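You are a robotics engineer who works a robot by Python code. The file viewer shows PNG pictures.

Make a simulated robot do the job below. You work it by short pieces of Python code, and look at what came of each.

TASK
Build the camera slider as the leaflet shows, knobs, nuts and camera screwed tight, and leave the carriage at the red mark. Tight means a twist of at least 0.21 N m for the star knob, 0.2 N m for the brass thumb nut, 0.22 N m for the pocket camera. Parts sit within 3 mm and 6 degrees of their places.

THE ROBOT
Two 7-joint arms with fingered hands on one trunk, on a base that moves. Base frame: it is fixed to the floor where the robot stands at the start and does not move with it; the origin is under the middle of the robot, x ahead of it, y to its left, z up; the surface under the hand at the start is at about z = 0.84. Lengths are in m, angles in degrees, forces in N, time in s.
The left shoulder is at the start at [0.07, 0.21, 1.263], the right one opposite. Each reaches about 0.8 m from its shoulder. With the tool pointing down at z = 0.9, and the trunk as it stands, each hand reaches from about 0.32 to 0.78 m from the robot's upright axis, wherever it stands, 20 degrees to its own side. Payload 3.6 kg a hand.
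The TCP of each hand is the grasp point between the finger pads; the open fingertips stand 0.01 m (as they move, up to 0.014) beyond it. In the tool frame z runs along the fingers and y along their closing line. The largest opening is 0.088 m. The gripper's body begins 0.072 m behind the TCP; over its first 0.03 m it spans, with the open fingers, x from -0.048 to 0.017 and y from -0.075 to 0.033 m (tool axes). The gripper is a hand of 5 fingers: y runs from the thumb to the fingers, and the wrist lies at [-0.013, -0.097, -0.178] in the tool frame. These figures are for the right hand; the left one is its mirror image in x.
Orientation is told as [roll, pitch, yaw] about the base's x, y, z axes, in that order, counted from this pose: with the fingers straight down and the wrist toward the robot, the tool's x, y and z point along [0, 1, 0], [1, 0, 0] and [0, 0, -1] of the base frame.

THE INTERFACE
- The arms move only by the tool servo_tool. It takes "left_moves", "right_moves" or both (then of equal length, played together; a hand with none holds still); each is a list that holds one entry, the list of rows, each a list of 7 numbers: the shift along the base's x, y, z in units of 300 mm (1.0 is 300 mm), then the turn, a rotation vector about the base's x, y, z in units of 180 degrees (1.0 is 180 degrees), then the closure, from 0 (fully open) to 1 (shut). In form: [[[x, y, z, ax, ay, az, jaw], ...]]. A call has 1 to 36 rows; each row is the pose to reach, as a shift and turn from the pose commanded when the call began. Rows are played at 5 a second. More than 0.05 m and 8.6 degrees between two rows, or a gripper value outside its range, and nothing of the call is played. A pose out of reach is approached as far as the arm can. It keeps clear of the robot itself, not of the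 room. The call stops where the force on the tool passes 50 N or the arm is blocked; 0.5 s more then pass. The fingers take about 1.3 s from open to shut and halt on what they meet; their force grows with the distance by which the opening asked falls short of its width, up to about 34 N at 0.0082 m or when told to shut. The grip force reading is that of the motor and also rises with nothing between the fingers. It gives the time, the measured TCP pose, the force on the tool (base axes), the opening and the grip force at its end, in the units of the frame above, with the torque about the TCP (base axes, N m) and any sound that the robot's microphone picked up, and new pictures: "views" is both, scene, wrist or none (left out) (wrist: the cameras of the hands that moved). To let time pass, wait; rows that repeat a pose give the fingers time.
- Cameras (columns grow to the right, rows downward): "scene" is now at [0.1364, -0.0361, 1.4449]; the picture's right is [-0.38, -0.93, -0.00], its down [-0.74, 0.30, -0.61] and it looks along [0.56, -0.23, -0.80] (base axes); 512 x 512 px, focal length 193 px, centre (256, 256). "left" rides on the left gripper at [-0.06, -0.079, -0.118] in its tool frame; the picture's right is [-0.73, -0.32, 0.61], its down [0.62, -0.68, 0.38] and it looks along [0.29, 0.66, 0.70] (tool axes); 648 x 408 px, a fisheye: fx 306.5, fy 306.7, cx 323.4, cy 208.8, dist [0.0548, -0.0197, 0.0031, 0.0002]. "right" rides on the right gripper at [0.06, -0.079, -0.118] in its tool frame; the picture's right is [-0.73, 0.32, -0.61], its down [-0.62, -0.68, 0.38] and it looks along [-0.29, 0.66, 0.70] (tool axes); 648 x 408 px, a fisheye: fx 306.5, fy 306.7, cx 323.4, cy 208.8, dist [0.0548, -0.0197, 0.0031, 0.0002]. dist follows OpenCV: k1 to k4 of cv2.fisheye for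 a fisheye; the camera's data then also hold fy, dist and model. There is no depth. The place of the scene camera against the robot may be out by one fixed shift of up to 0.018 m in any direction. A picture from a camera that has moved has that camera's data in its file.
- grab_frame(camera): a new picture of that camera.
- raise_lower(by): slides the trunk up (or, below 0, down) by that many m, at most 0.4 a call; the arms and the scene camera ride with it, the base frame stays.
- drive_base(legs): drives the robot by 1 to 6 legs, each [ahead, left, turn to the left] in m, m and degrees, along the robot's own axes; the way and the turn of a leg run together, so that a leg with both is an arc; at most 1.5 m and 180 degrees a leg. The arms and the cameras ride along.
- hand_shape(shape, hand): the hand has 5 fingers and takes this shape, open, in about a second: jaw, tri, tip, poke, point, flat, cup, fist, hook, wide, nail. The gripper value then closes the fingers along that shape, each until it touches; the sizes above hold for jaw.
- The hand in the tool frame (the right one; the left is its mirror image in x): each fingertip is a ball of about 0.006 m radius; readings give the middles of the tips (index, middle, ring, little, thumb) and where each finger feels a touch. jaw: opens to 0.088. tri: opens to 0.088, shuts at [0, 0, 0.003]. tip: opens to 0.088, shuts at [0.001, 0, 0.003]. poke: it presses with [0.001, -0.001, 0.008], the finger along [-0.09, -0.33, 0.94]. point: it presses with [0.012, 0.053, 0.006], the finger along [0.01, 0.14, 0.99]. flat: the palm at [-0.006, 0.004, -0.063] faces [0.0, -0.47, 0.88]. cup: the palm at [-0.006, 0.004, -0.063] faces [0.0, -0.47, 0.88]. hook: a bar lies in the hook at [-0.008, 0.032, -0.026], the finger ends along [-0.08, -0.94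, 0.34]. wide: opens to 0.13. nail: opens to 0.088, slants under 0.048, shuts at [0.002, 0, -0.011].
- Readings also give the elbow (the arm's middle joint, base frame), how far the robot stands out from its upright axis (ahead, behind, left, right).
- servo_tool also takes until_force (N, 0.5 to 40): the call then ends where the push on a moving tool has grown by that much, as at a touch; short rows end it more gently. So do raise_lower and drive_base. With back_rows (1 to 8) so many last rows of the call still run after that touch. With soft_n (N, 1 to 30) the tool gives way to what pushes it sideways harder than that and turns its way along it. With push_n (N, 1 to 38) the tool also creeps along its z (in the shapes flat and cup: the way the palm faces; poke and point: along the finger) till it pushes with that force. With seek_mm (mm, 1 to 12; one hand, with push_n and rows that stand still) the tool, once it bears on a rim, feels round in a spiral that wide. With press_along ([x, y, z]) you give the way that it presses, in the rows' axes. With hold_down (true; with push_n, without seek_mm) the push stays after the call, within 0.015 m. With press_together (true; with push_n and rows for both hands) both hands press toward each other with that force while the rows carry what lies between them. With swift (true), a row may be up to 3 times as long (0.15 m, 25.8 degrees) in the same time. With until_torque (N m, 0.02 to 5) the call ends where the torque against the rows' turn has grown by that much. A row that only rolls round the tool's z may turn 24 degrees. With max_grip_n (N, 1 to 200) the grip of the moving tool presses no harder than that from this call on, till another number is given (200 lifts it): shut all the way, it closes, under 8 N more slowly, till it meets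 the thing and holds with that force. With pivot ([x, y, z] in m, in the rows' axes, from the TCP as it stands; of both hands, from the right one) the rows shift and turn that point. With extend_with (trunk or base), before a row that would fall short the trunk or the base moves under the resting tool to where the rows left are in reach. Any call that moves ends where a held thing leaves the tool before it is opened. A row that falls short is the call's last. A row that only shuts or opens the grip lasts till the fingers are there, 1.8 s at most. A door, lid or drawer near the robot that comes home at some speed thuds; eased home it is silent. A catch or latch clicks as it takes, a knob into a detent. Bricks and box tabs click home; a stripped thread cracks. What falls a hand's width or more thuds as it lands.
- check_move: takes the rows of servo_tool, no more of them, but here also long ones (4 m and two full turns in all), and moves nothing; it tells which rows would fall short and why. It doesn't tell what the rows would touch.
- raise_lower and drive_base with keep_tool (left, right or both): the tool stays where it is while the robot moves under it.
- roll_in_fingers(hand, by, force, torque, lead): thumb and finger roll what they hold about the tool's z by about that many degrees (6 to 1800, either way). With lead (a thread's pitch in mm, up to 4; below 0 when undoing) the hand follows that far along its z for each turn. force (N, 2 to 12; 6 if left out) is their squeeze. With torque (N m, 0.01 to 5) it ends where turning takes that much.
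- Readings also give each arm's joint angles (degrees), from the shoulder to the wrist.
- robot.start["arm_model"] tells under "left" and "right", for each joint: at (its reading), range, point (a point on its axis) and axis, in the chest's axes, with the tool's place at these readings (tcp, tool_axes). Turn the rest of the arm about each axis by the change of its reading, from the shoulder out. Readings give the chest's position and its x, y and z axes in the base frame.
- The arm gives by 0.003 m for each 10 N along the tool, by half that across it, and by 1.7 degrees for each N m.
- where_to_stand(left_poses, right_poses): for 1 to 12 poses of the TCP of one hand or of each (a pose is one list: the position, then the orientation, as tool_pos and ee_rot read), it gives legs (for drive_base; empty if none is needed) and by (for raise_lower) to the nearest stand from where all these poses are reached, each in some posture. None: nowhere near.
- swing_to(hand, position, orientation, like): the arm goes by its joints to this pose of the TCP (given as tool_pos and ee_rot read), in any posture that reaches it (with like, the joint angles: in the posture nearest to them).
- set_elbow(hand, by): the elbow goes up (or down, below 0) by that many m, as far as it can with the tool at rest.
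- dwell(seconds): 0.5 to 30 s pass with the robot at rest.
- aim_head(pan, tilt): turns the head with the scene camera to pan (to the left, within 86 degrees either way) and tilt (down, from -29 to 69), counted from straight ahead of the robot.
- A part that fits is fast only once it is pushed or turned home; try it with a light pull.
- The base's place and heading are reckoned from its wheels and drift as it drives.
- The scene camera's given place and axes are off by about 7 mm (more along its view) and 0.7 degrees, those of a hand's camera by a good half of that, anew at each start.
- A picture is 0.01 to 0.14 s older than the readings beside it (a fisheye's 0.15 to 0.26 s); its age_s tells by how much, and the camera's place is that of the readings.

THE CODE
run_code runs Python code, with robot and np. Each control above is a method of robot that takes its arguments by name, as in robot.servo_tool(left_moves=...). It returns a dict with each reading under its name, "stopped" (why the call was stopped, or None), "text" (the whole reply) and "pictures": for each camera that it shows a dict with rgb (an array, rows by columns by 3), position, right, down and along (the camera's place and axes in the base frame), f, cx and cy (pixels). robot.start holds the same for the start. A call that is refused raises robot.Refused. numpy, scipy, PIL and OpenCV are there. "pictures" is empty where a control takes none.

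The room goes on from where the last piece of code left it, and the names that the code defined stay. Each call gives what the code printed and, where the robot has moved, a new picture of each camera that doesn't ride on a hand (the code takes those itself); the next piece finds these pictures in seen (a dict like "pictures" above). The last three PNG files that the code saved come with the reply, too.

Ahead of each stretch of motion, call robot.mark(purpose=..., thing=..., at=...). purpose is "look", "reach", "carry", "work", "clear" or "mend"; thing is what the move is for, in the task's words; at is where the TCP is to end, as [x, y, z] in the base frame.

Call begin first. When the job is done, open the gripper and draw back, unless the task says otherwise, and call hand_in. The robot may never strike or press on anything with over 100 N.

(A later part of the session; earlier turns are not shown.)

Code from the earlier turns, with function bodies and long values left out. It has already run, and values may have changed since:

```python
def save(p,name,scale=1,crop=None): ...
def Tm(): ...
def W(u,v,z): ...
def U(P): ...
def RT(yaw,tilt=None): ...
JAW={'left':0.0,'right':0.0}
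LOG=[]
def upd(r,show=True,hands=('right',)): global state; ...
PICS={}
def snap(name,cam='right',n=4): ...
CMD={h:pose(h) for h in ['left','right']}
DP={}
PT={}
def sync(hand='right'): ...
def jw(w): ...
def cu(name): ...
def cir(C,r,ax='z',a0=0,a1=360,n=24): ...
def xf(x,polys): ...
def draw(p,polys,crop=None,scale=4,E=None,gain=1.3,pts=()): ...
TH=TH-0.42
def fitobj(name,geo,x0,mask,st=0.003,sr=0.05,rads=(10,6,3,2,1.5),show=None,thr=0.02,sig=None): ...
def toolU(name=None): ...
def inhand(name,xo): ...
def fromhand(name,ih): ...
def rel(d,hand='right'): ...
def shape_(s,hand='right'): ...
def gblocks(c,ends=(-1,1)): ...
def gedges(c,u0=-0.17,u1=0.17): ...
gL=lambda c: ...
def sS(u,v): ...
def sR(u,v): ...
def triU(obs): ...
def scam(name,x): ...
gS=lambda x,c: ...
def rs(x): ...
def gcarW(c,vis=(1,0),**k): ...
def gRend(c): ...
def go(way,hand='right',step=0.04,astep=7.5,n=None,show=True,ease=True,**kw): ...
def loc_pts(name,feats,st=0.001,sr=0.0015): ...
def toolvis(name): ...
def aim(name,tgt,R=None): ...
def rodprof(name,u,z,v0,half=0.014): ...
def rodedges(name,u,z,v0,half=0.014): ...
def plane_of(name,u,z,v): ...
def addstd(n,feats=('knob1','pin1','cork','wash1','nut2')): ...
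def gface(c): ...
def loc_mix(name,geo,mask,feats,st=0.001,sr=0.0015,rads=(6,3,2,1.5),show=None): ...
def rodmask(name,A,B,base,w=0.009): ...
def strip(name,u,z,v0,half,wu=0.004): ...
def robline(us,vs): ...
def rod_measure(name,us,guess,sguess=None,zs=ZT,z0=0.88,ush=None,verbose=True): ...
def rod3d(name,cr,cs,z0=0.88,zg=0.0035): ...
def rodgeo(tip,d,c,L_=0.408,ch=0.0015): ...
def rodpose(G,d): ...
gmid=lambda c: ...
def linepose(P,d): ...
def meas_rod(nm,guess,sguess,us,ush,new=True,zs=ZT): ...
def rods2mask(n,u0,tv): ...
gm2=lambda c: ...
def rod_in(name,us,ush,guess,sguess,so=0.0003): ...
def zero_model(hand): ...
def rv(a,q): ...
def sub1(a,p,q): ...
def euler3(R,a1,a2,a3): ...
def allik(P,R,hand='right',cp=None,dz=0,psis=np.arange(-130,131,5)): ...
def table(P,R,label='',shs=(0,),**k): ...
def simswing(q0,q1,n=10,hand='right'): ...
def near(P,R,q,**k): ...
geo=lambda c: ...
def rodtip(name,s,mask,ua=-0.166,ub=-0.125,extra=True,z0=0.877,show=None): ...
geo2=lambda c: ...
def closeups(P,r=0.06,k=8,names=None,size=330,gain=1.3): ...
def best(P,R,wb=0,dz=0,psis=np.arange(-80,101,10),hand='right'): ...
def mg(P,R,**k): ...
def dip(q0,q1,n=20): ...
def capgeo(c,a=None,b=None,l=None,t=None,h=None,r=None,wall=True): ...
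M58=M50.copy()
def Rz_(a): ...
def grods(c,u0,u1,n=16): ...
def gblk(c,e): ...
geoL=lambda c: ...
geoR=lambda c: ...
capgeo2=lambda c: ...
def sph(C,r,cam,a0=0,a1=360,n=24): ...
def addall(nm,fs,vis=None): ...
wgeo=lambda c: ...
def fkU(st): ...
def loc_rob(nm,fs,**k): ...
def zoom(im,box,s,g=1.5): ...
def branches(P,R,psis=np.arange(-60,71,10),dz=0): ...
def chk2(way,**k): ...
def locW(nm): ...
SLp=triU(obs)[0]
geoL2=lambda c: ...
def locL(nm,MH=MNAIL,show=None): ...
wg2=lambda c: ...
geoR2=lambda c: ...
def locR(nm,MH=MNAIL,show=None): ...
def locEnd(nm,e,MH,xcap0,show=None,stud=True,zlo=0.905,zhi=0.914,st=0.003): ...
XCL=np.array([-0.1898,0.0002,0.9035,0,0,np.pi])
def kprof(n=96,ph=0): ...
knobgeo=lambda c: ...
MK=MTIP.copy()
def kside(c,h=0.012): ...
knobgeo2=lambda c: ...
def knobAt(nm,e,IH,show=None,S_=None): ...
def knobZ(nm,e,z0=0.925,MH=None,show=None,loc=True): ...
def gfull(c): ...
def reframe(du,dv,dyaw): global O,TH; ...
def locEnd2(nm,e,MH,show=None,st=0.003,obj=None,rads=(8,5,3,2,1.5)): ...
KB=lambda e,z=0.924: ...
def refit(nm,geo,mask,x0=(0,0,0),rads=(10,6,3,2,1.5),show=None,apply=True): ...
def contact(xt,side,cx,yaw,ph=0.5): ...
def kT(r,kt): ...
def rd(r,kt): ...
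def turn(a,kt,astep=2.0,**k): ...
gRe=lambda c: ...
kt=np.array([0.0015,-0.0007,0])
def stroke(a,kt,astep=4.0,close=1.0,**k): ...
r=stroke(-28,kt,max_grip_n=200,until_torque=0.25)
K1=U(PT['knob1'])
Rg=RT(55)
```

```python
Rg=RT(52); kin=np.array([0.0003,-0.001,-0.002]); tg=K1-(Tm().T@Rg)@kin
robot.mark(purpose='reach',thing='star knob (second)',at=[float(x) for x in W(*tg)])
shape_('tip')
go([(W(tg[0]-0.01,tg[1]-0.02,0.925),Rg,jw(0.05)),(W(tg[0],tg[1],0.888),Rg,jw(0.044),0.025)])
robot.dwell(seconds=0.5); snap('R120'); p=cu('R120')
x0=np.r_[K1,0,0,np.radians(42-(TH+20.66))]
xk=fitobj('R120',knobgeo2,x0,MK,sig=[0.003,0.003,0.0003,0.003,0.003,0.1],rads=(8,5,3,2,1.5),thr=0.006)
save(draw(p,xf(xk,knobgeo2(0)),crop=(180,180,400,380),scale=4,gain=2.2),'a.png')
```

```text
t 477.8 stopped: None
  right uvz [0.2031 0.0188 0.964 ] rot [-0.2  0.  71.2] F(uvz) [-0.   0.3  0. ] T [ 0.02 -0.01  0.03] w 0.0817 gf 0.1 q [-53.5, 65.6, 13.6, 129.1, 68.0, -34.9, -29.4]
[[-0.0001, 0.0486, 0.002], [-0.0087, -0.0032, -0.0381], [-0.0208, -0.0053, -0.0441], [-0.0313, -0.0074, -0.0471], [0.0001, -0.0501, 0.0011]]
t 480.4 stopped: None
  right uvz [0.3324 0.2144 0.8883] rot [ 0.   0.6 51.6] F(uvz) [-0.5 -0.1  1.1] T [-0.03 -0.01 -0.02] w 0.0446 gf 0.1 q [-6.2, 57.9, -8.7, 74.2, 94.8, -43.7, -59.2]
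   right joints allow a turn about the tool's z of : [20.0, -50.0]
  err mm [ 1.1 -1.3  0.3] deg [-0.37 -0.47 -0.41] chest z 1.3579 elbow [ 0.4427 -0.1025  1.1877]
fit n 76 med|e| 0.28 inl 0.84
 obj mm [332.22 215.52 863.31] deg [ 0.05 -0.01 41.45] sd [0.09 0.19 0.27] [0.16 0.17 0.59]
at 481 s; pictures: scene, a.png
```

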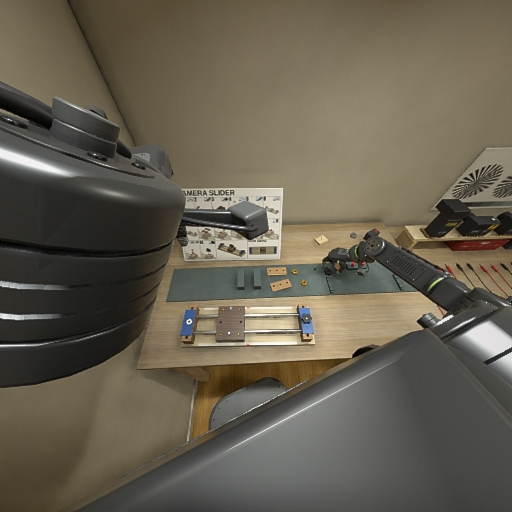

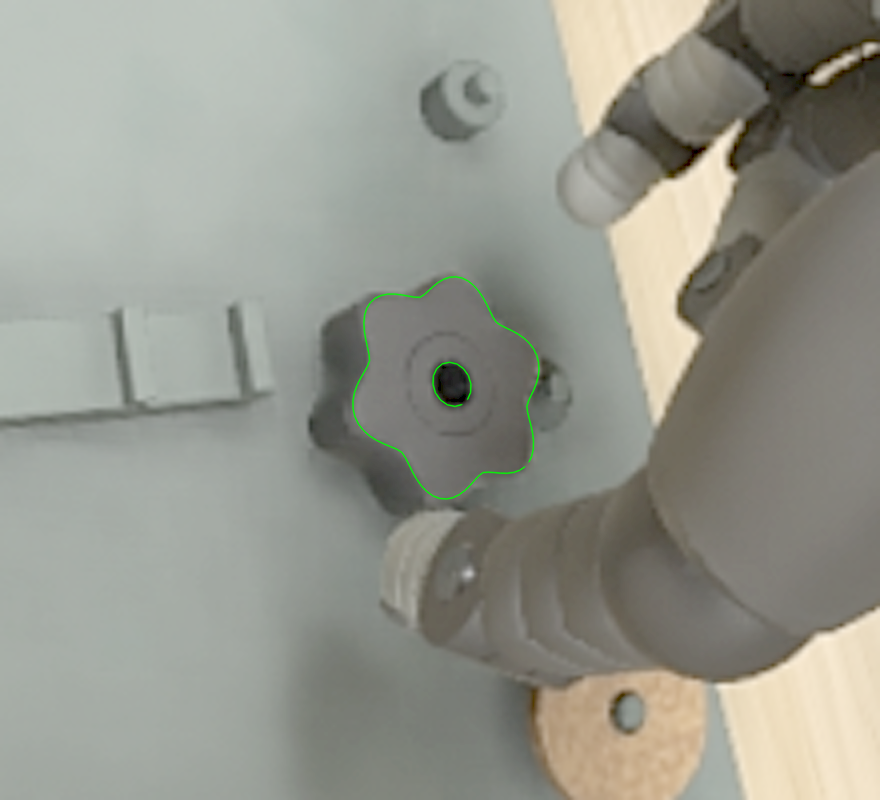

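```python
Rg=RT(44); tg=xk[:3]-(Tm().T@Rg)@kin; pos,Rc=aim('R120',tg,Rg); print(U(pos))
go([(pos+[0,0,0.01],Rc,None),(pos,Rc,None,0.008)])
robot.dwell(seconds=0.5); snap('R121'); p=cu('R121')
xk=fitobj('R121',knobgeo2,xk,MK,sig=[0.003,0.003,0.001,0.003,0.003,0.1],rads=(5,3,2,1.5),thr=0.006)
t,R=toolvis('R121'); ki=R.T@(xk[:3]-t); print('knob in tool',ki*1000)
save(draw(p,xf(xk,knobgeo2(0)),crop=(230,190,400,350),scale=5,gain=2.2),'a.png')
```

```text
[0.3307 0.2178 0.8605]
t 482.4 stopped: None
  right uvz [0.332  0.2176 0.8603] rot [ 0.  -0.2 44. ] F(uvz) [0.1 0.8 0.3] T [ 0.02 -0.02 -0.01] w 0.0454 gf 0.0 q [-5.4, 54.3, -10.0, 71.1, 91.2, -38.1, -54.2]
   right joints allow a turn about the tool's z of : [10.0, -60.0]
  err mm [ 1.3 -0.2 -0.2] deg [-0.15 -0.27 -0.33] chest z 1.3578 elbow [ 0.4332 -0.1061  1.1738]
fit n 54 med|e| 0.23 inl 0.91
 obj mm [331.22 215.71 864.02] deg [ 0.04  0.   42.35] sd [0.1  0.4  0.51] [0.17 0.17 0.61]
knob in tool [ 1.5688 -0.573  -2.2909]
at 483 s; pictures: scene, a.png
```

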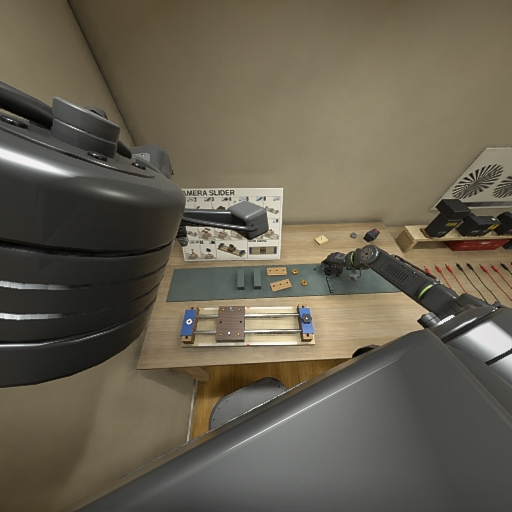

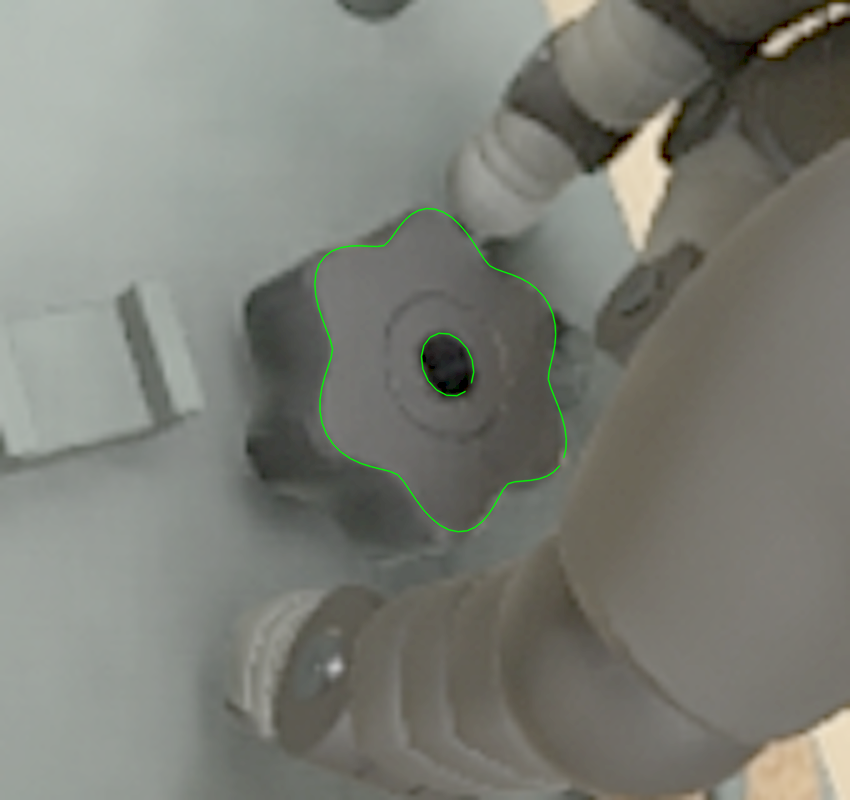

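```python
pos=CMD['right'][0]+CMD['right'][1]@np.array([0.0015,0.0004,0])
go([(pos,None,jw(0.04))],show=False); r=go([(None,None,1.0)],max_grip_n=6); print(r['right_fingertips'])
snap('R122'); p=cu('R122')
xk=fitobj('R122',knobgeo2,xk,MK,sig=[0.003,0.003,0.001,0.02,0.02,0.1],rads=(5,3,2,1.5),thr=0.006)
t,R=toolvis('R122'); ki=R.T@(xk[:3]-t); print('knob in tool',ki*1000); IH=inhand('R122',xk)
save(draw(p,xf(xk,knobgeo2(0)),crop=(230,190,400,350),scale=5,gain=2.2),'a.png')
way=[(rel([0,0,0.02]),None,None,0.01),(rel([-0.02,-0.02,0.085]),None,None),(W(-0.08,0.02,0.965),RT(80),None),(W(-0.189,0.0,0.945),RT(84),None,0.03)]
chk2(way,step=0.045)
```

```text
t 485.2 stopped: None
  right uvz [0.33   0.2162 0.8598] rot [ 0.1 -0.1 43.6] F(uvz) [-0.2 -0.8  0.4] T [-0.02 -0.01  0.01] w 0.0246 gf 5.3 q [-5.6, 54.4, -10.2, 71.7, 90.5, -37.5, -52.9]
   left_mean force : [-0.08, -0.01, 0.1]
   right_mean force : [0.03, 0.0, -0.09]
   right_touch : [[-0.0004, 0.0146, 0.0045], None, None, None, [-0.0008, -0.016, 0.0037]]
   right joints allow a turn about the tool's z of : [10.0, -60.0]
  err mm [ 0.6 -0.8 -0.7] deg [-0.29 -0.27 -0.73] chest z 1.3578 elbow [ 0.4316 -0.1054  1.1735]
[[-0.0003, 0.0176, 0.0042], [-0.0069, -0.0023, -0.046], [-0.0206, -0.0061, -0.051], [-0.0298, -0.0074, -0.0562], [0.0001, -0.0202, 0.0008]]
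fit n 44 med|e| 0.12 inl 0.89
 obj mm [333.13 216.03 863.93] deg [-0.68  0.38 42.02] sd [0.12 0.58 0.69] [0.79 0.88 0.76]
knob in tool [-0.7174 -2.1036 -2.9213]
18 every row is in reach
at 485 s; pictures: scene, a.png
```

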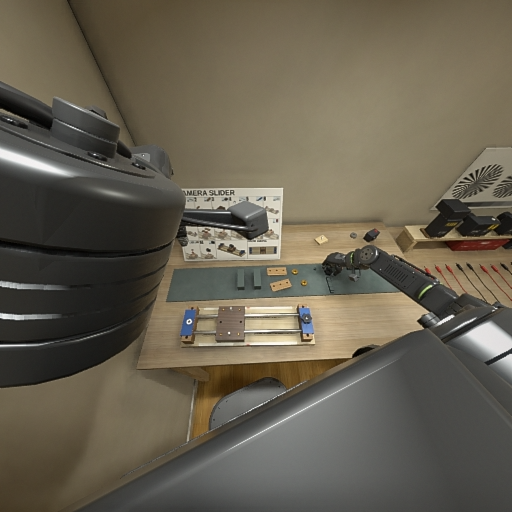

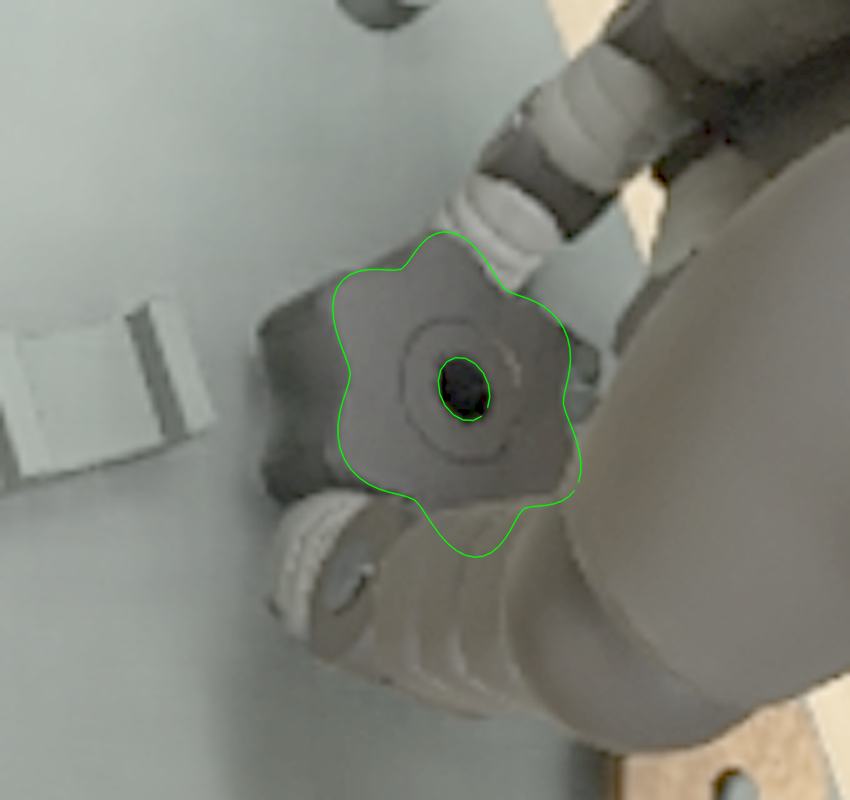

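```python
robot.mark(purpose='carry',thing='star knob (second)',at=[float(x) for x in W(-0.19,0,0.924)])
go(way,step=0.04)
robot.dwell(seconds=0.6); snap('R123')
save(draw(cu('R123'),xf(fromhand('R123',IH),knobgeo2(0))+[cir(SLp,0.002)]+xf(XCL,capgeo(cu('R123')['position'])[:4]),crop=(100,100,420,400),scale=3.3,gain=1.6),'a.png')
```

```text
t 490.6 stopped: None
  right uvz [-0.1885 -0.0011  0.9443] rot [-0.3  0.1 83.5] F(uvz) [ 0.4  0.1 -0.5] T [-0.01  0.01  0.02] w 0.0238 gf 5.9 q [24.6, 12.5, -57.5, 100.0, 28.7, -65.3, -2.0]
   right_touch : [[-0.0015, 0.0141, 0.0034], None, None, None, [-0.0014, -0.0153, 0.0026]]
   right joints allow a turn about the tool's z of : [50.0, -120.0]
  err mm [ 0.5 -1.1 -0.7] deg [ 0.29 -0.13 -0.51] chest z 1.3581 elbow [ 0.1951 -0.0585  1.0863]
at 491 s; pictures: scene, a.png
```

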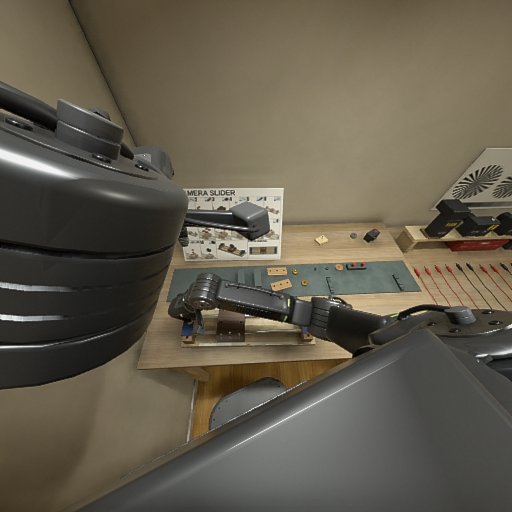

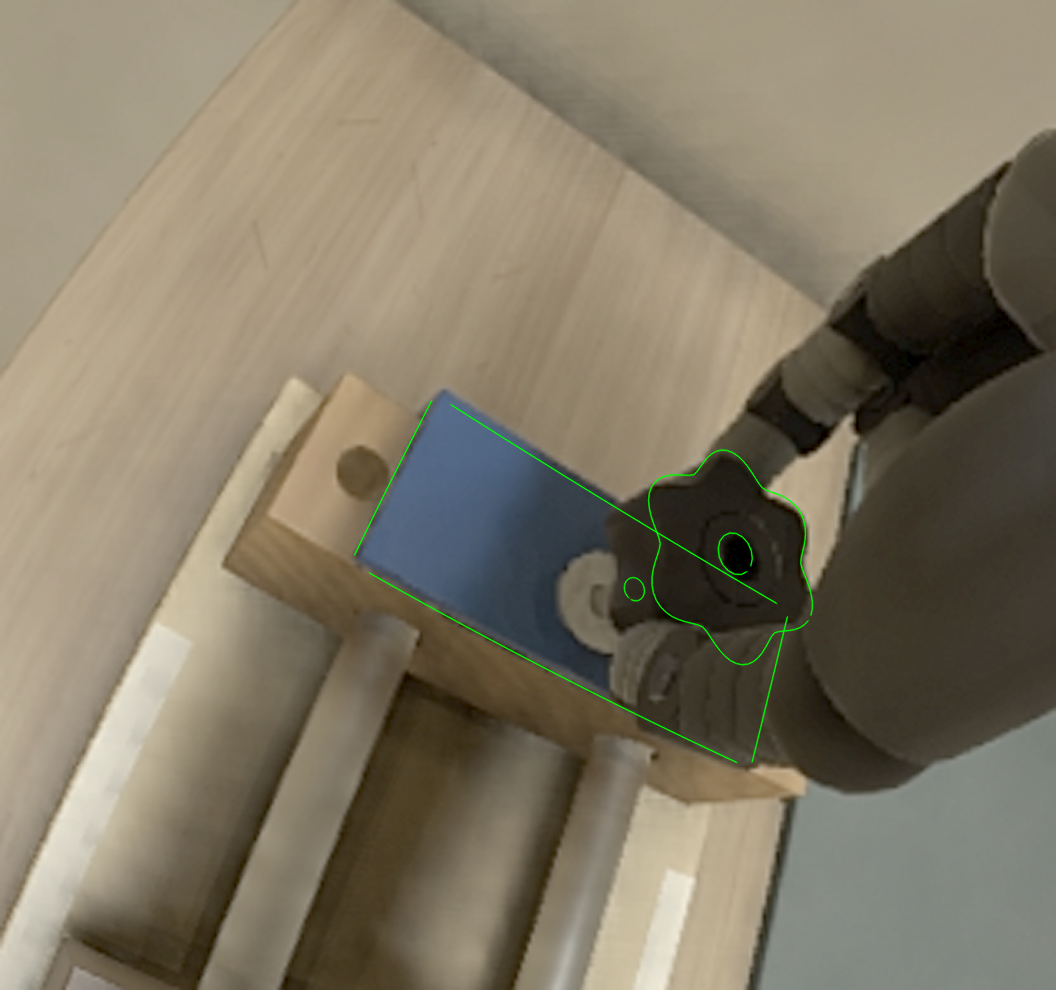

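```python
def knobL(nm,show='a.png'):
    DP.pop(nm,None); xp=fromhand(nm,IH)
    t,R=locEnd2(nm,-1,MK,obj=(xp,([-0.017,0.017],[-0.017,0.017],[0,-0.014]),0),show='b.png'); print('tool',t,toolU(nm)[0])
    xk=fitobj(nm,knobgeo2,fromhand(nm,IH),MK,sig=[0.001]*3+[0.05,0.05,0.1],rads=(4,3,2,1.5),thr=0.006); print(' in tool',R.T@(xk[:3]-t)*1000, 'bottom',xf(xk,[np.array([[0,0,-0.0187]])])[0])
    p=cu(nm); G=xf(xk,knobgeo2(0)+[kprof()-[0,0,0.012]])+[cir(SLp,0.002),cir((SLp[0],SLp[1],0.9051),0.009)]
    save(np.hstack([draw(p,G,crop=(255,220,355,320),scale=7,gain=2.6),draw(p,[np.zeros((2,3))],crop=(255,220,355,320),scale=7,gain=2.6)]),show)
    return xk
xk=knobL('R123')
```

```text
fit n 370 med|e| 0.25 inl 0.83
 cam [0.87 0.69 0.16] [-0.49  0.05  0.04] cap [-190.5    -0.37  903.55] -0.54 sd [0.34 0.23 0.18]
tool [-0.1886 -0.002   0.9443] [-0.1885 -0.0011  0.9443]
fit n 43 med|e| 0.28 inl 0.86
 obj mm [-186.12   -0.49  947.37] deg [-3.1  -0.3  82.33] sd [0.42 0.37 0.66] [0.77 1.8  0.89]
 in tool [-1.7591 -2.33   -3.0252] bottom [[-0.1854 -0.0011  0.9287]]
at 491 s; pictures: b.png, a.png
```

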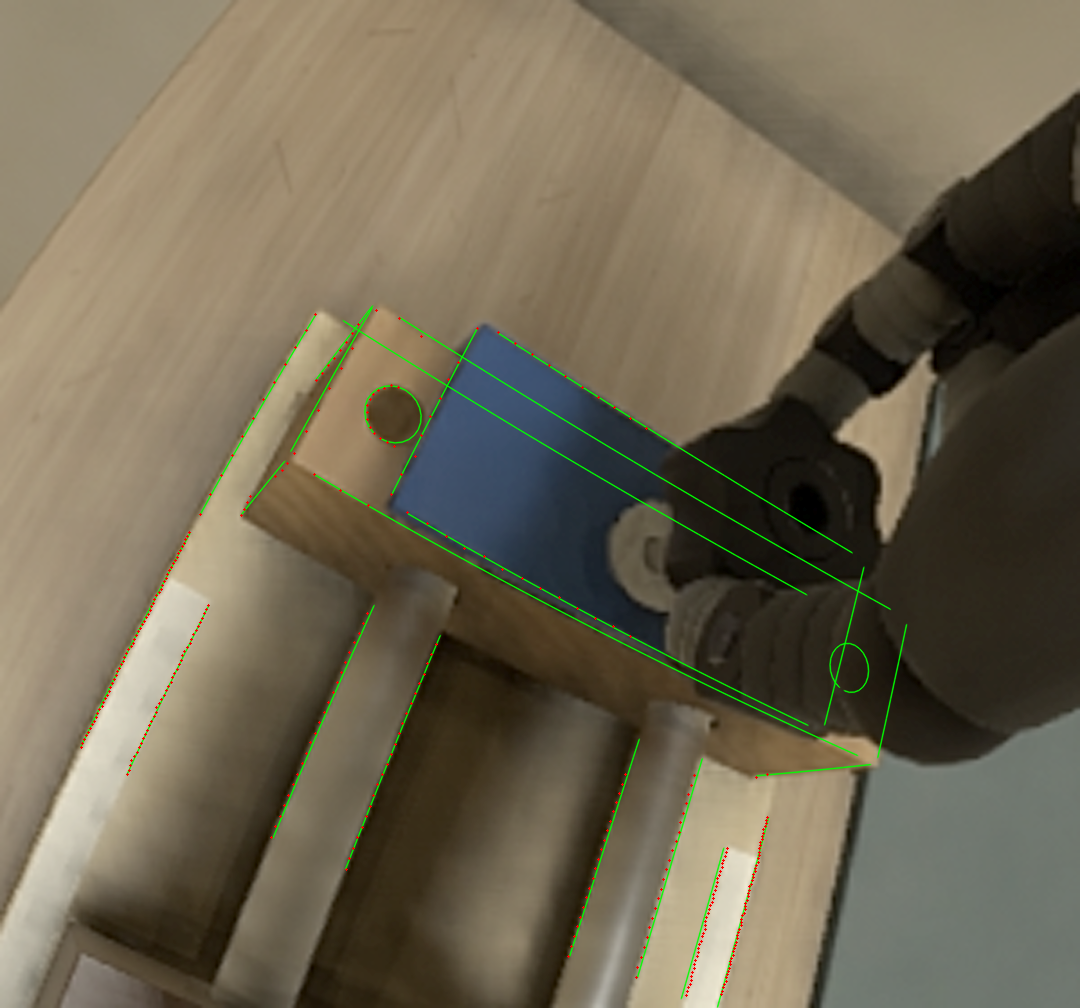

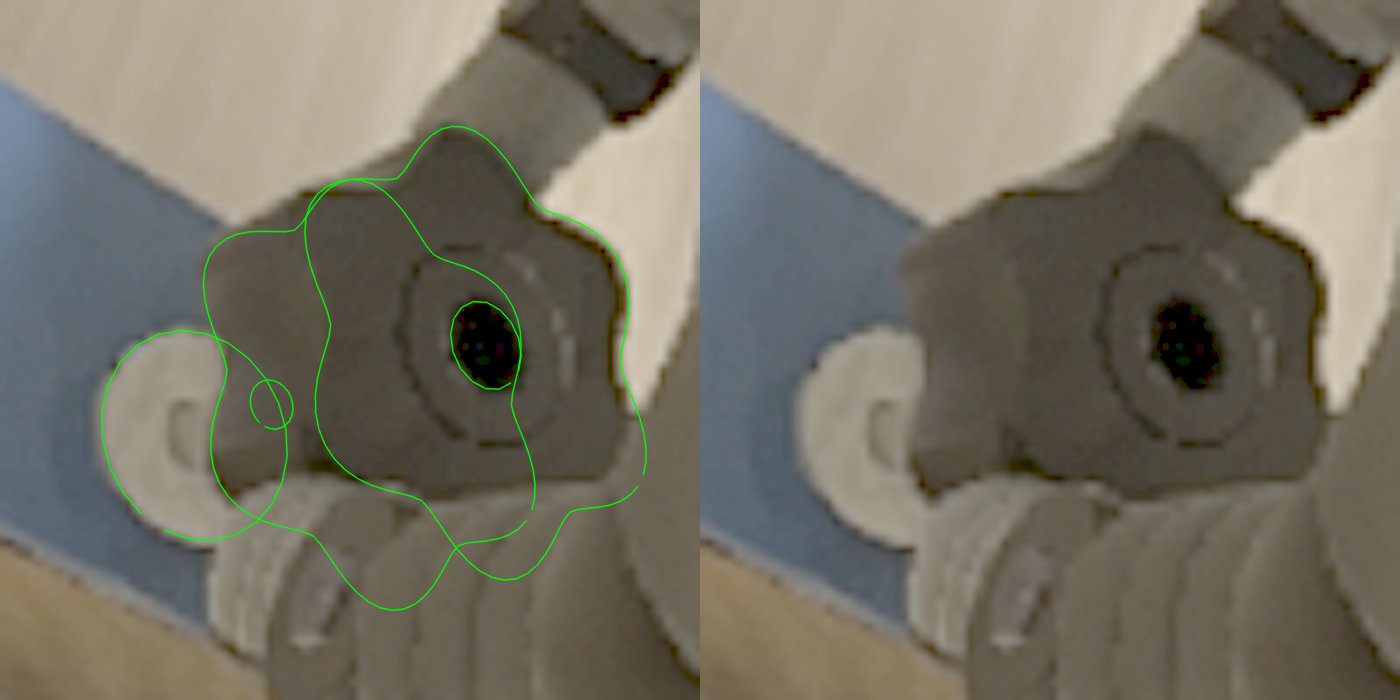

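```python
b=xf(xk,[np.array([[0,0,-0.012]])])[0][0]; d=np.r_[SLp[:2]-b[:2],-0.009]; print(d)
go([(rel(d),None,None,0.006)])
robot.dwell(seconds=0.6); IH=inhand('R123',xk); snap('R124'); xk=knobL('R124')
```

```text
[-0.0041  0.0015 -0.009 ]
t 492.1 stopped: None
  right uvz [-0.1928  0.0003  0.936 ] rot [-0.3  0.1 83.5] F(uvz) [ 1.  -0.1 -0.3] T [ 0.   -0.01  0.01] w 0.0238 gf 6.2 q [24.8, 11.9, -57.7, 97.7, 28.8, -63.7, -2.8]
   right_touch : [[-0.001, 0.013, 0.0036], None, None, None, [-0.0022, -0.0155, 0.003]]
   right joints allow a turn about the tool's z of : [50.0, -110.0]
  err mm [ 0.3 -1.2  0. ] deg [ 0.29 -0.13 -0.51] chest z 1.3581 elbow [ 0.1923 -0.0609  1.0871]
fit n 352 med|e| 0.26 inl 0.84
 cam [ 1.04  0.53 -0.84] [-0.45 -0.02  0.24] cap [-190.58   -0.57  903.6 ] -0.63 sd [0.32 0.22 0.16]
tool [-0.1928  0.0001  0.936 ] [-0.1928  0.0003  0.936 ]
fit n 40 med|e| 0.30 inl 0.78
 obj mm [-190.15    1.42  939.23] deg [-2.94 -2.88 86.2 ] sd [0.43 0.38 0.66] [0.73 1.86 1.05]
 in tool [-1.6447 -2.4541 -3.2428] bottom [[-0.1889  0.0014  0.9206]]
at 493 s; pictures: scene, b.png, a.png
```

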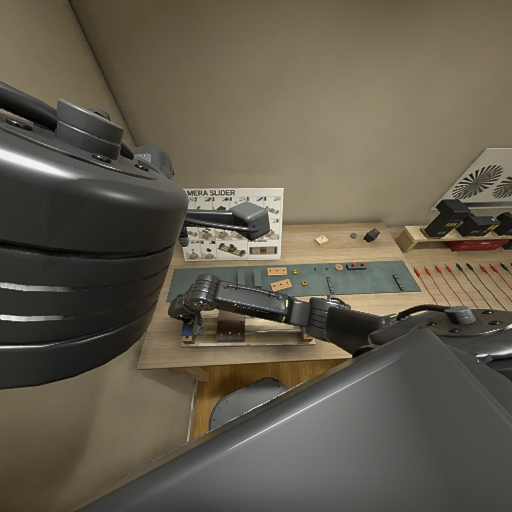

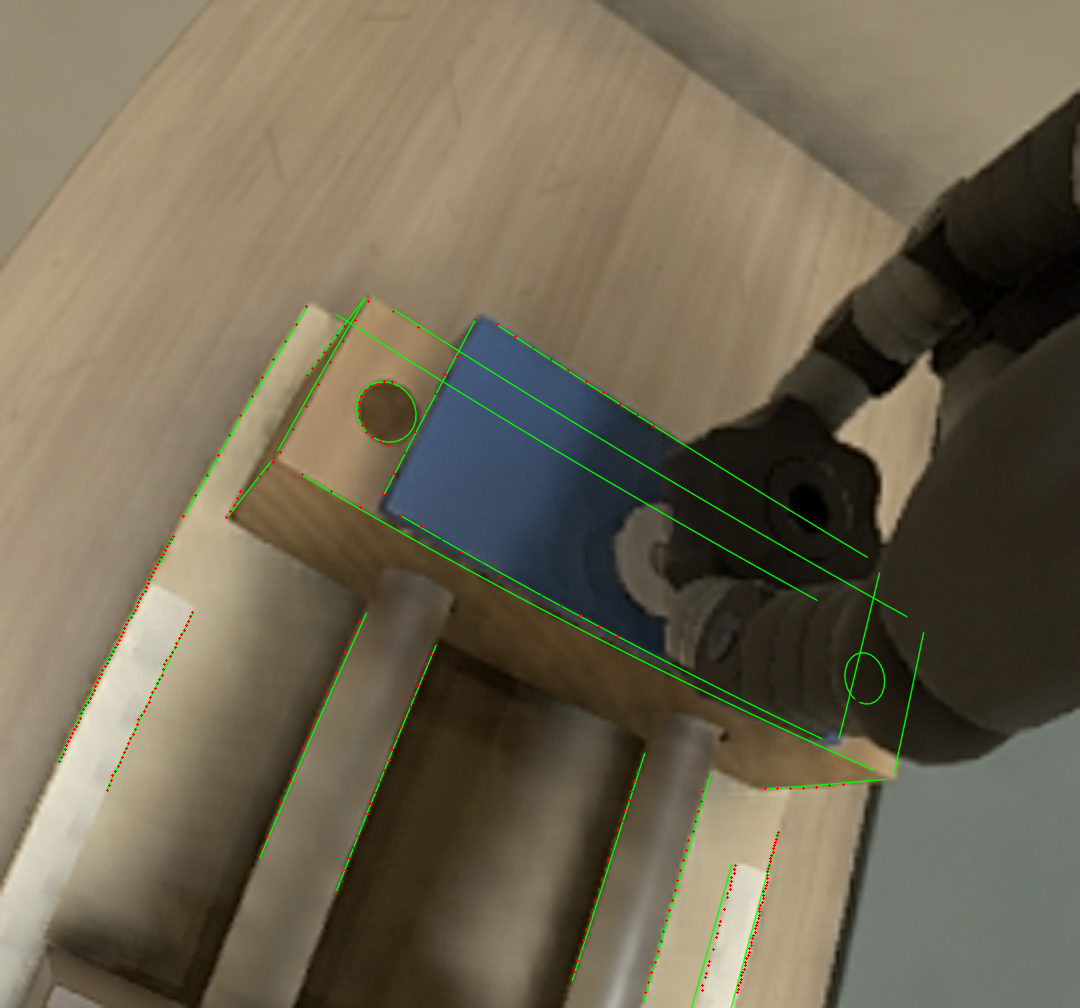

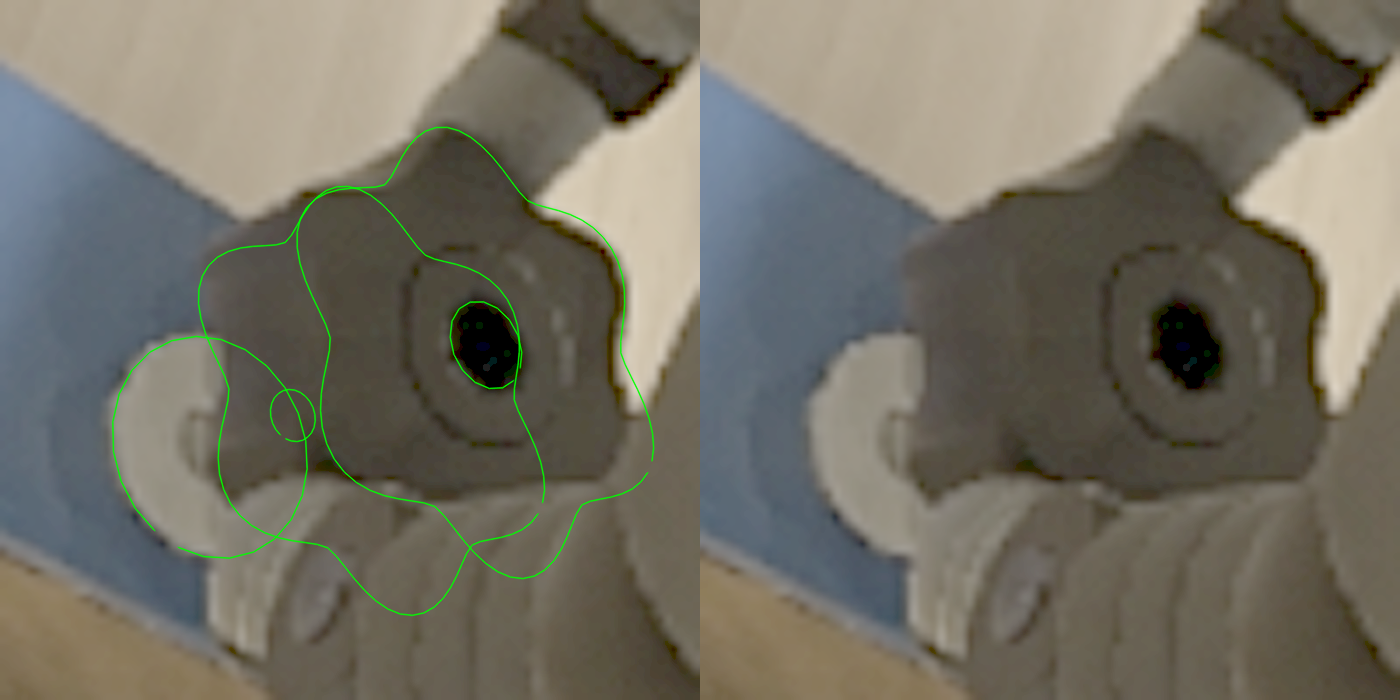

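```python
r=go([(rel([0,-0.0008,-0.002]),None,None,0.002),(rel([0,-0.0008,-0.016]),None,None,0.002)],until_force=2.0)
robot.dwell(seconds=0.5); snap('R125'); xk=knobL('R125')
```

```text
t 494.4 stopped: stopped in row 6 (right hand): the force on the tool changed by as much as was asked; the commanded pose now lies on the row's line, as far along as the tool got
  right uvz [-0.1924 -0.0011  0.9316] rot [-0.3  0.2 83.5] F(uvz) [ 0.5 -0.2 -0.9] T [-0.02 -0.01 -0.03] w 0.0269 gf 5.9 q [24.5, 11.6, -57.9, 96.9, 28.5, -63.0, -2.9]
   right_touch : [[0.0002, 0.0127, 0.0026], None, None, None, [-0.0024, -0.0153, 0.0026]]
   right joints allow a turn about the tool's z of : [60.0, -110.0]
   stopped in row 6 (right hand) : the force on the tool changed by as much as was asked; the commanded pose now lies on the row's line, as far along as the tool got
  (CMD reset to measured)
  err mm [ 0.6 -1.8 11.6] deg [ 0.28 -0.23 -0.51] chest z 1.358 elbow [ 0.1911 -0.0614  1.0865]
fit n 358 med|e| 0.29 inl 0.87
 cam [0.28 0.17 0.14] [-0.49  0.02  0.13] cap [-190.62   -0.5   903.6 ] -0.64 sd [0.32 0.21 0.16]
tool [-0.1932 -0.0009  0.9317] [-0.1924 -0.0011  0.9316]
fit n 41 med|e| 0.30 inl 0.85
 obj mm [-190.01    0.54  934.68] deg [-2.56 -2.16 85.48] sd [0.43 0.37 0.67] [0.7  1.79 0.9 ]
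 in tool [-1.7492 -3.0254 -3.0003] bottom [[-0.189   0.0004  0.916 ]]
at 495 s; pictures: scene, b.png, a.png
```

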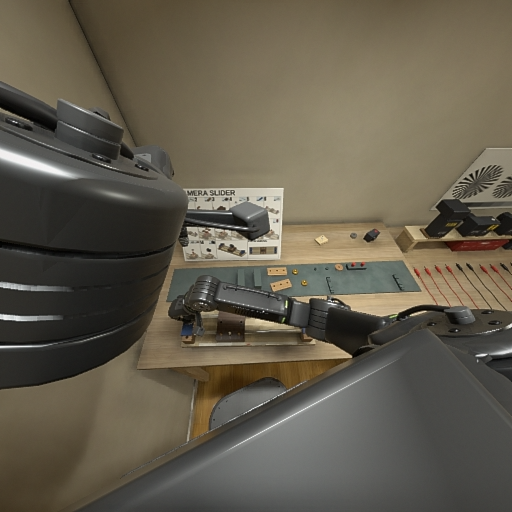

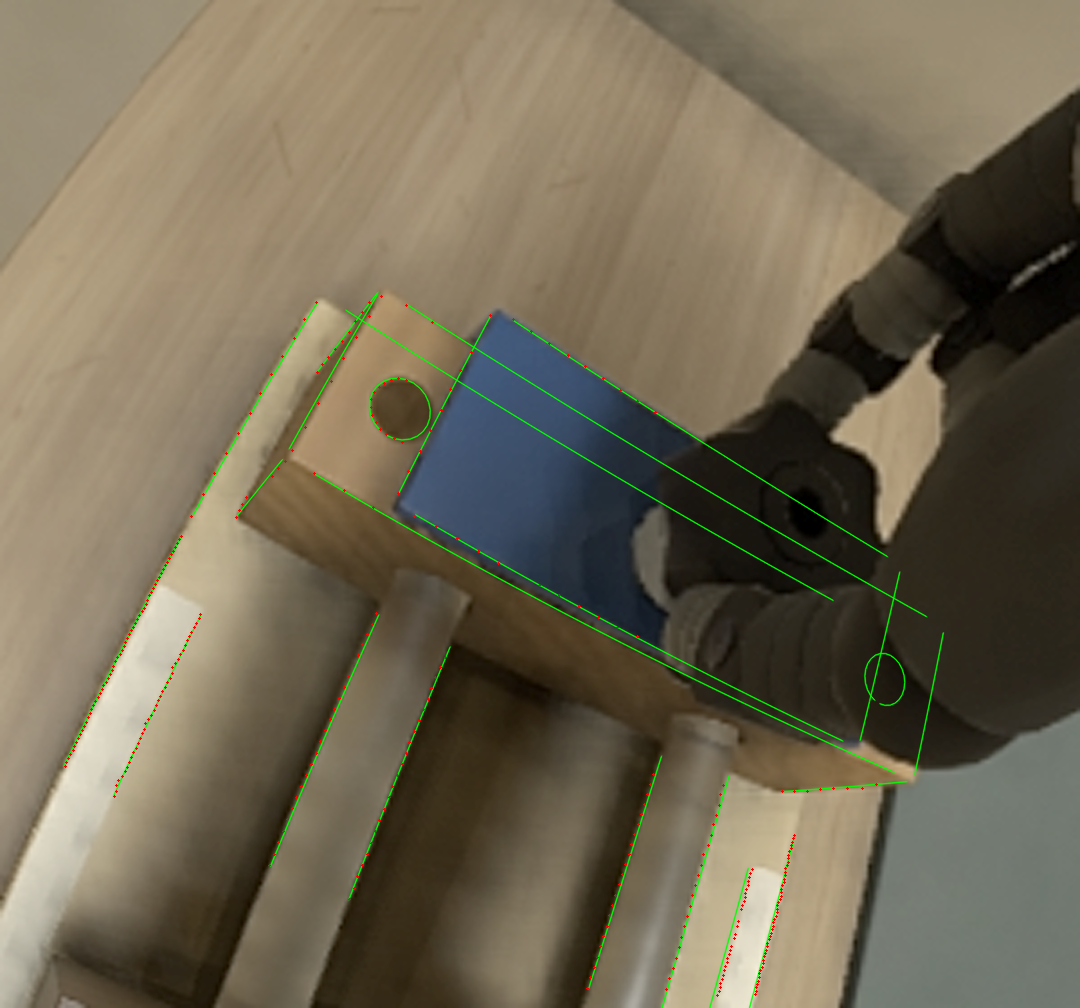

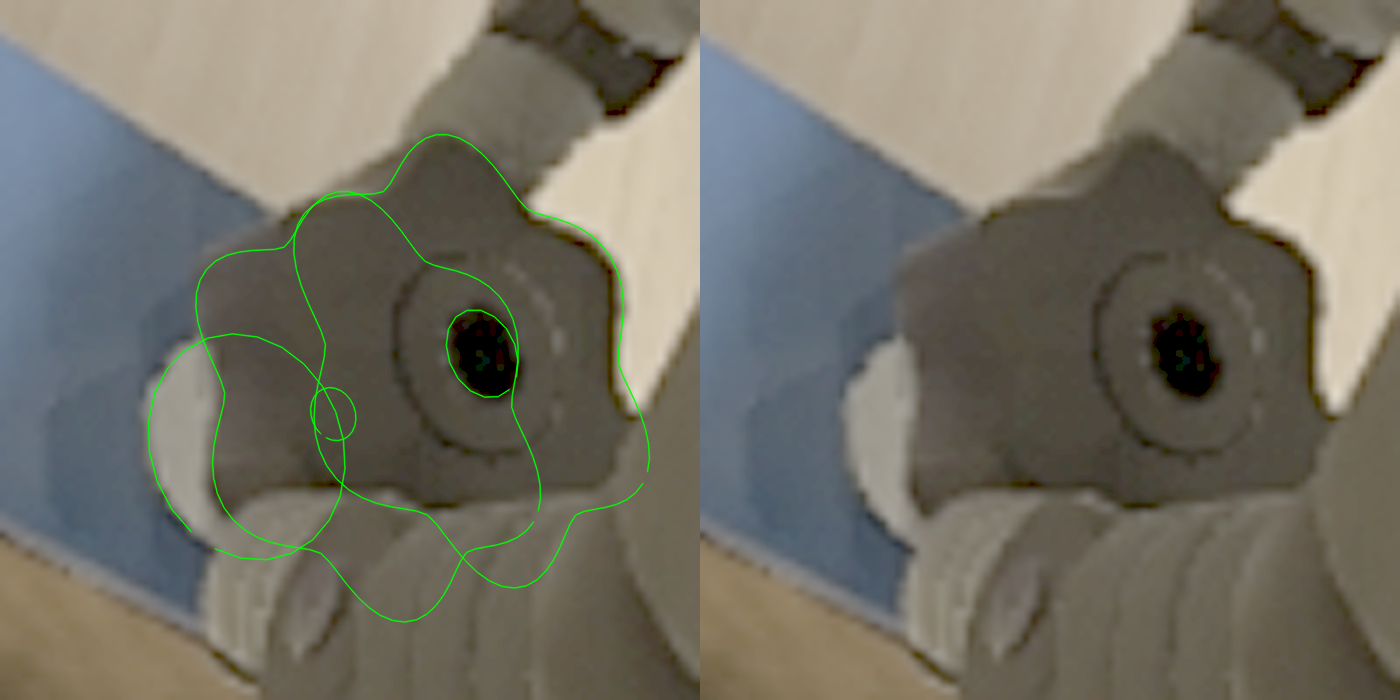

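```python
r=go([(rel([-0.0003,0.0,-0.012]),None,None,0.002)],until_force=3.0)
robot.dwell(seconds=0.5); snap('R126'); IH=inhand('R125',xk); xk=knobL('R126')
```

```text
t 496.9 stopped: stopped in row 7 (right hand): the force on the tool changed by as much as was asked; the commanded pose now lies on the row's line, as far along as the tool got
  right uvz [-0.1918 -0.0005  0.9241] rot [-0.3  0.1 83.5] F(uvz) [ 1.1 -1.3  1.1] T [ 0.   -0.01 -0.02] w 0.0257 gf 6.5 q [24.1, 11.6, -58.1, 95.8, 28.3, -61.8, -3.3]
   right_touch : [[-0.0004, 0.013, 0.0031], None, None, None, [-0.0011, -0.0155, 0.0012]]
   right joints allow a turn about the tool's z of : [60.0, -110.0]
   stopped in row 7 (right hand) : the force on the tool changed by as much as was asked; the commanded pose now lies on the row's line, as far along as the tool got
  (CMD reset to measured)
  err mm [0.9 0.7 4.5] deg [0.01 0.1  0.  ] chest z 1.358 elbow [ 0.1898 -0.0616  1.086 ]
fit n 344 med|e| 0.30 inl 0.86
 cam [ 0.42  0.14 -1.12] [-0.51 -0.03  0.16] cap [-190.54   -0.52  903.61] -0.76 sd [0.31 0.2  0.15]
tool [-0.1927 -0.0015  0.924 ] [-0.1918 -0.0005  0.9241]
fit n 41 med|e| 0.34 inl 0.71
 obj mm [-188.91   -0.39  927.99] deg [ 1.02 -3.7  85.27] sd [0.47 0.38 0.7 ] [1.16 1.91 1.  ]
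 in tool [-1.478  -3.6141 -3.9426] bottom [[-0.1883  0.0006  0.9093]]
at 497 s; pictures: scene, b.png, a.png
```

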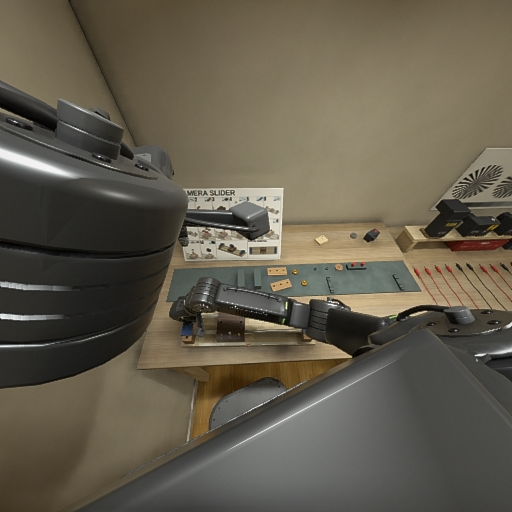

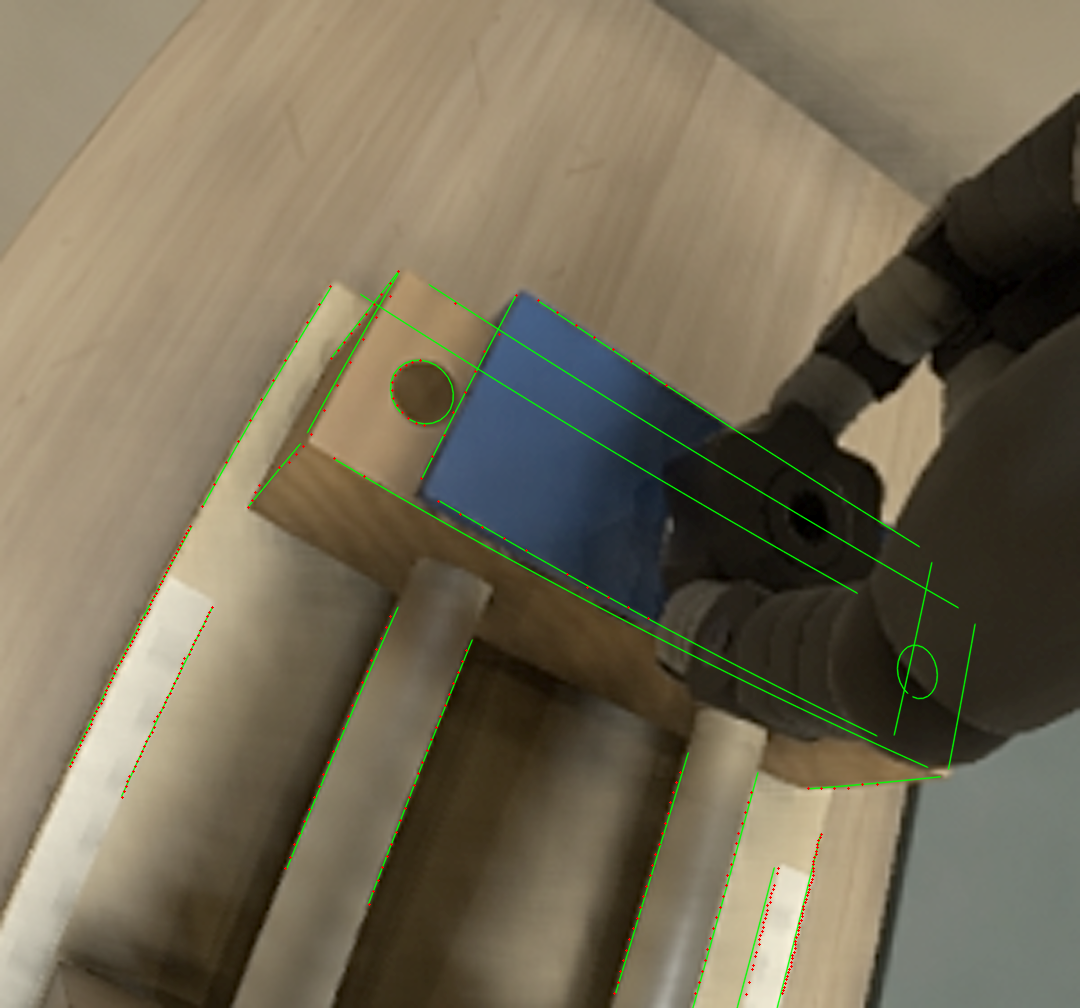

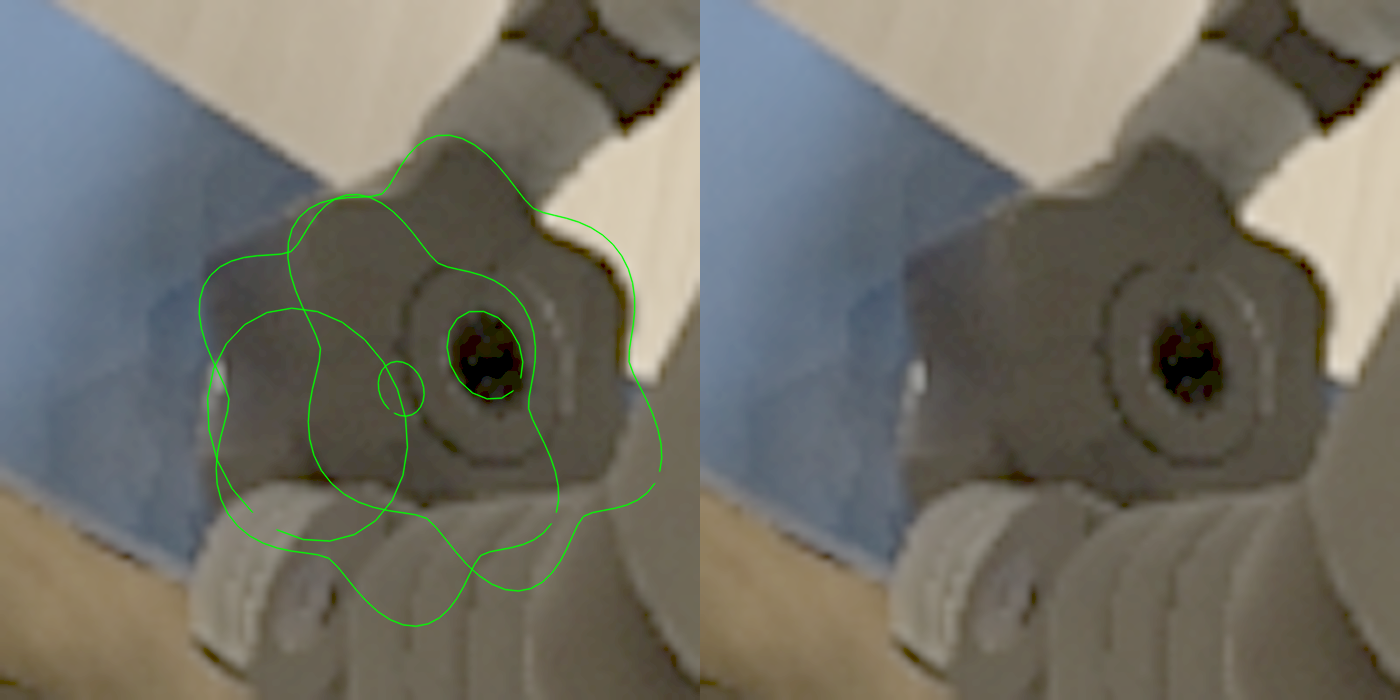

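```python
robot.mark(purpose='work',thing='star knob (second)',at=[float(x) for x in W(-0.191,0,0.921)])
r=robot.roll_in_fingers(hand='right',by=720,force=6,lead=1.25); upd(r); sync(); JAW['right']=jw(r['right_grip_width']); print(r['text'][-300:])
robot.dwell(seconds=0.5); snap('R127')
t,R=locEnd2('R127',-1,MK,obj=KB(-1)); print(t); xk=knobZ('R127',-1,0.9235,loc=False,show='a.png'); print('knob in tool',R.T@(xk[:3]-t)*1000)
```

```text
t 539.2 stopped: None
  right uvz [-0.1927 -0.0001  0.9211] rot [-0.3  0.1 83.5] F(uvz) [-0.5  0.8  0.8] T [-0.02 -0.01 -0.01] w 0.0287 gf 0.2 q [24.0, 11.5, -58.2, 95.3, 28.3, -61.2, -3.6]
   fingers rolled : 720.0
   strokes : 21
nk travel left (down, up): [-0.894, 0.046]
robot x, y, heading: [0.1011, 0.0007, 0.2]
stands out: [0.463, 0.267, 0.336, 0.315]
chest position: [0.1054, 0.0006, 1.3581]
chest axes: [[1.0, 0.0, -0.002], [0.0, 1.0, 0.0], [0.002, 0.0, 1.0]]
head pan, tilt: [-22.2, 52.6]
fingers rolled: 720.0
strokes: 21
fit n 346 med|e| 0.30 inl 0.86
 cam [-0.96  1.14 -0.65] [-0.43  0.    0.17] cap [-190.56   -0.5   903.63] -0.69 sd [0.3  0.19 0.15]
[-0.1931 -0.0008  0.9211]
fit n 47 med|e| 0.44 inl 0.72
 obj mm [-189.61    0.78  923.95] deg [-0.04 -0.02 47.02] sd [0.16 0.14 0.27] [0.17 0.17 0.88]
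knob in tool [-1.9431 -3.2821 -2.8905]
at 540 s; pictures: scene, a.png
```

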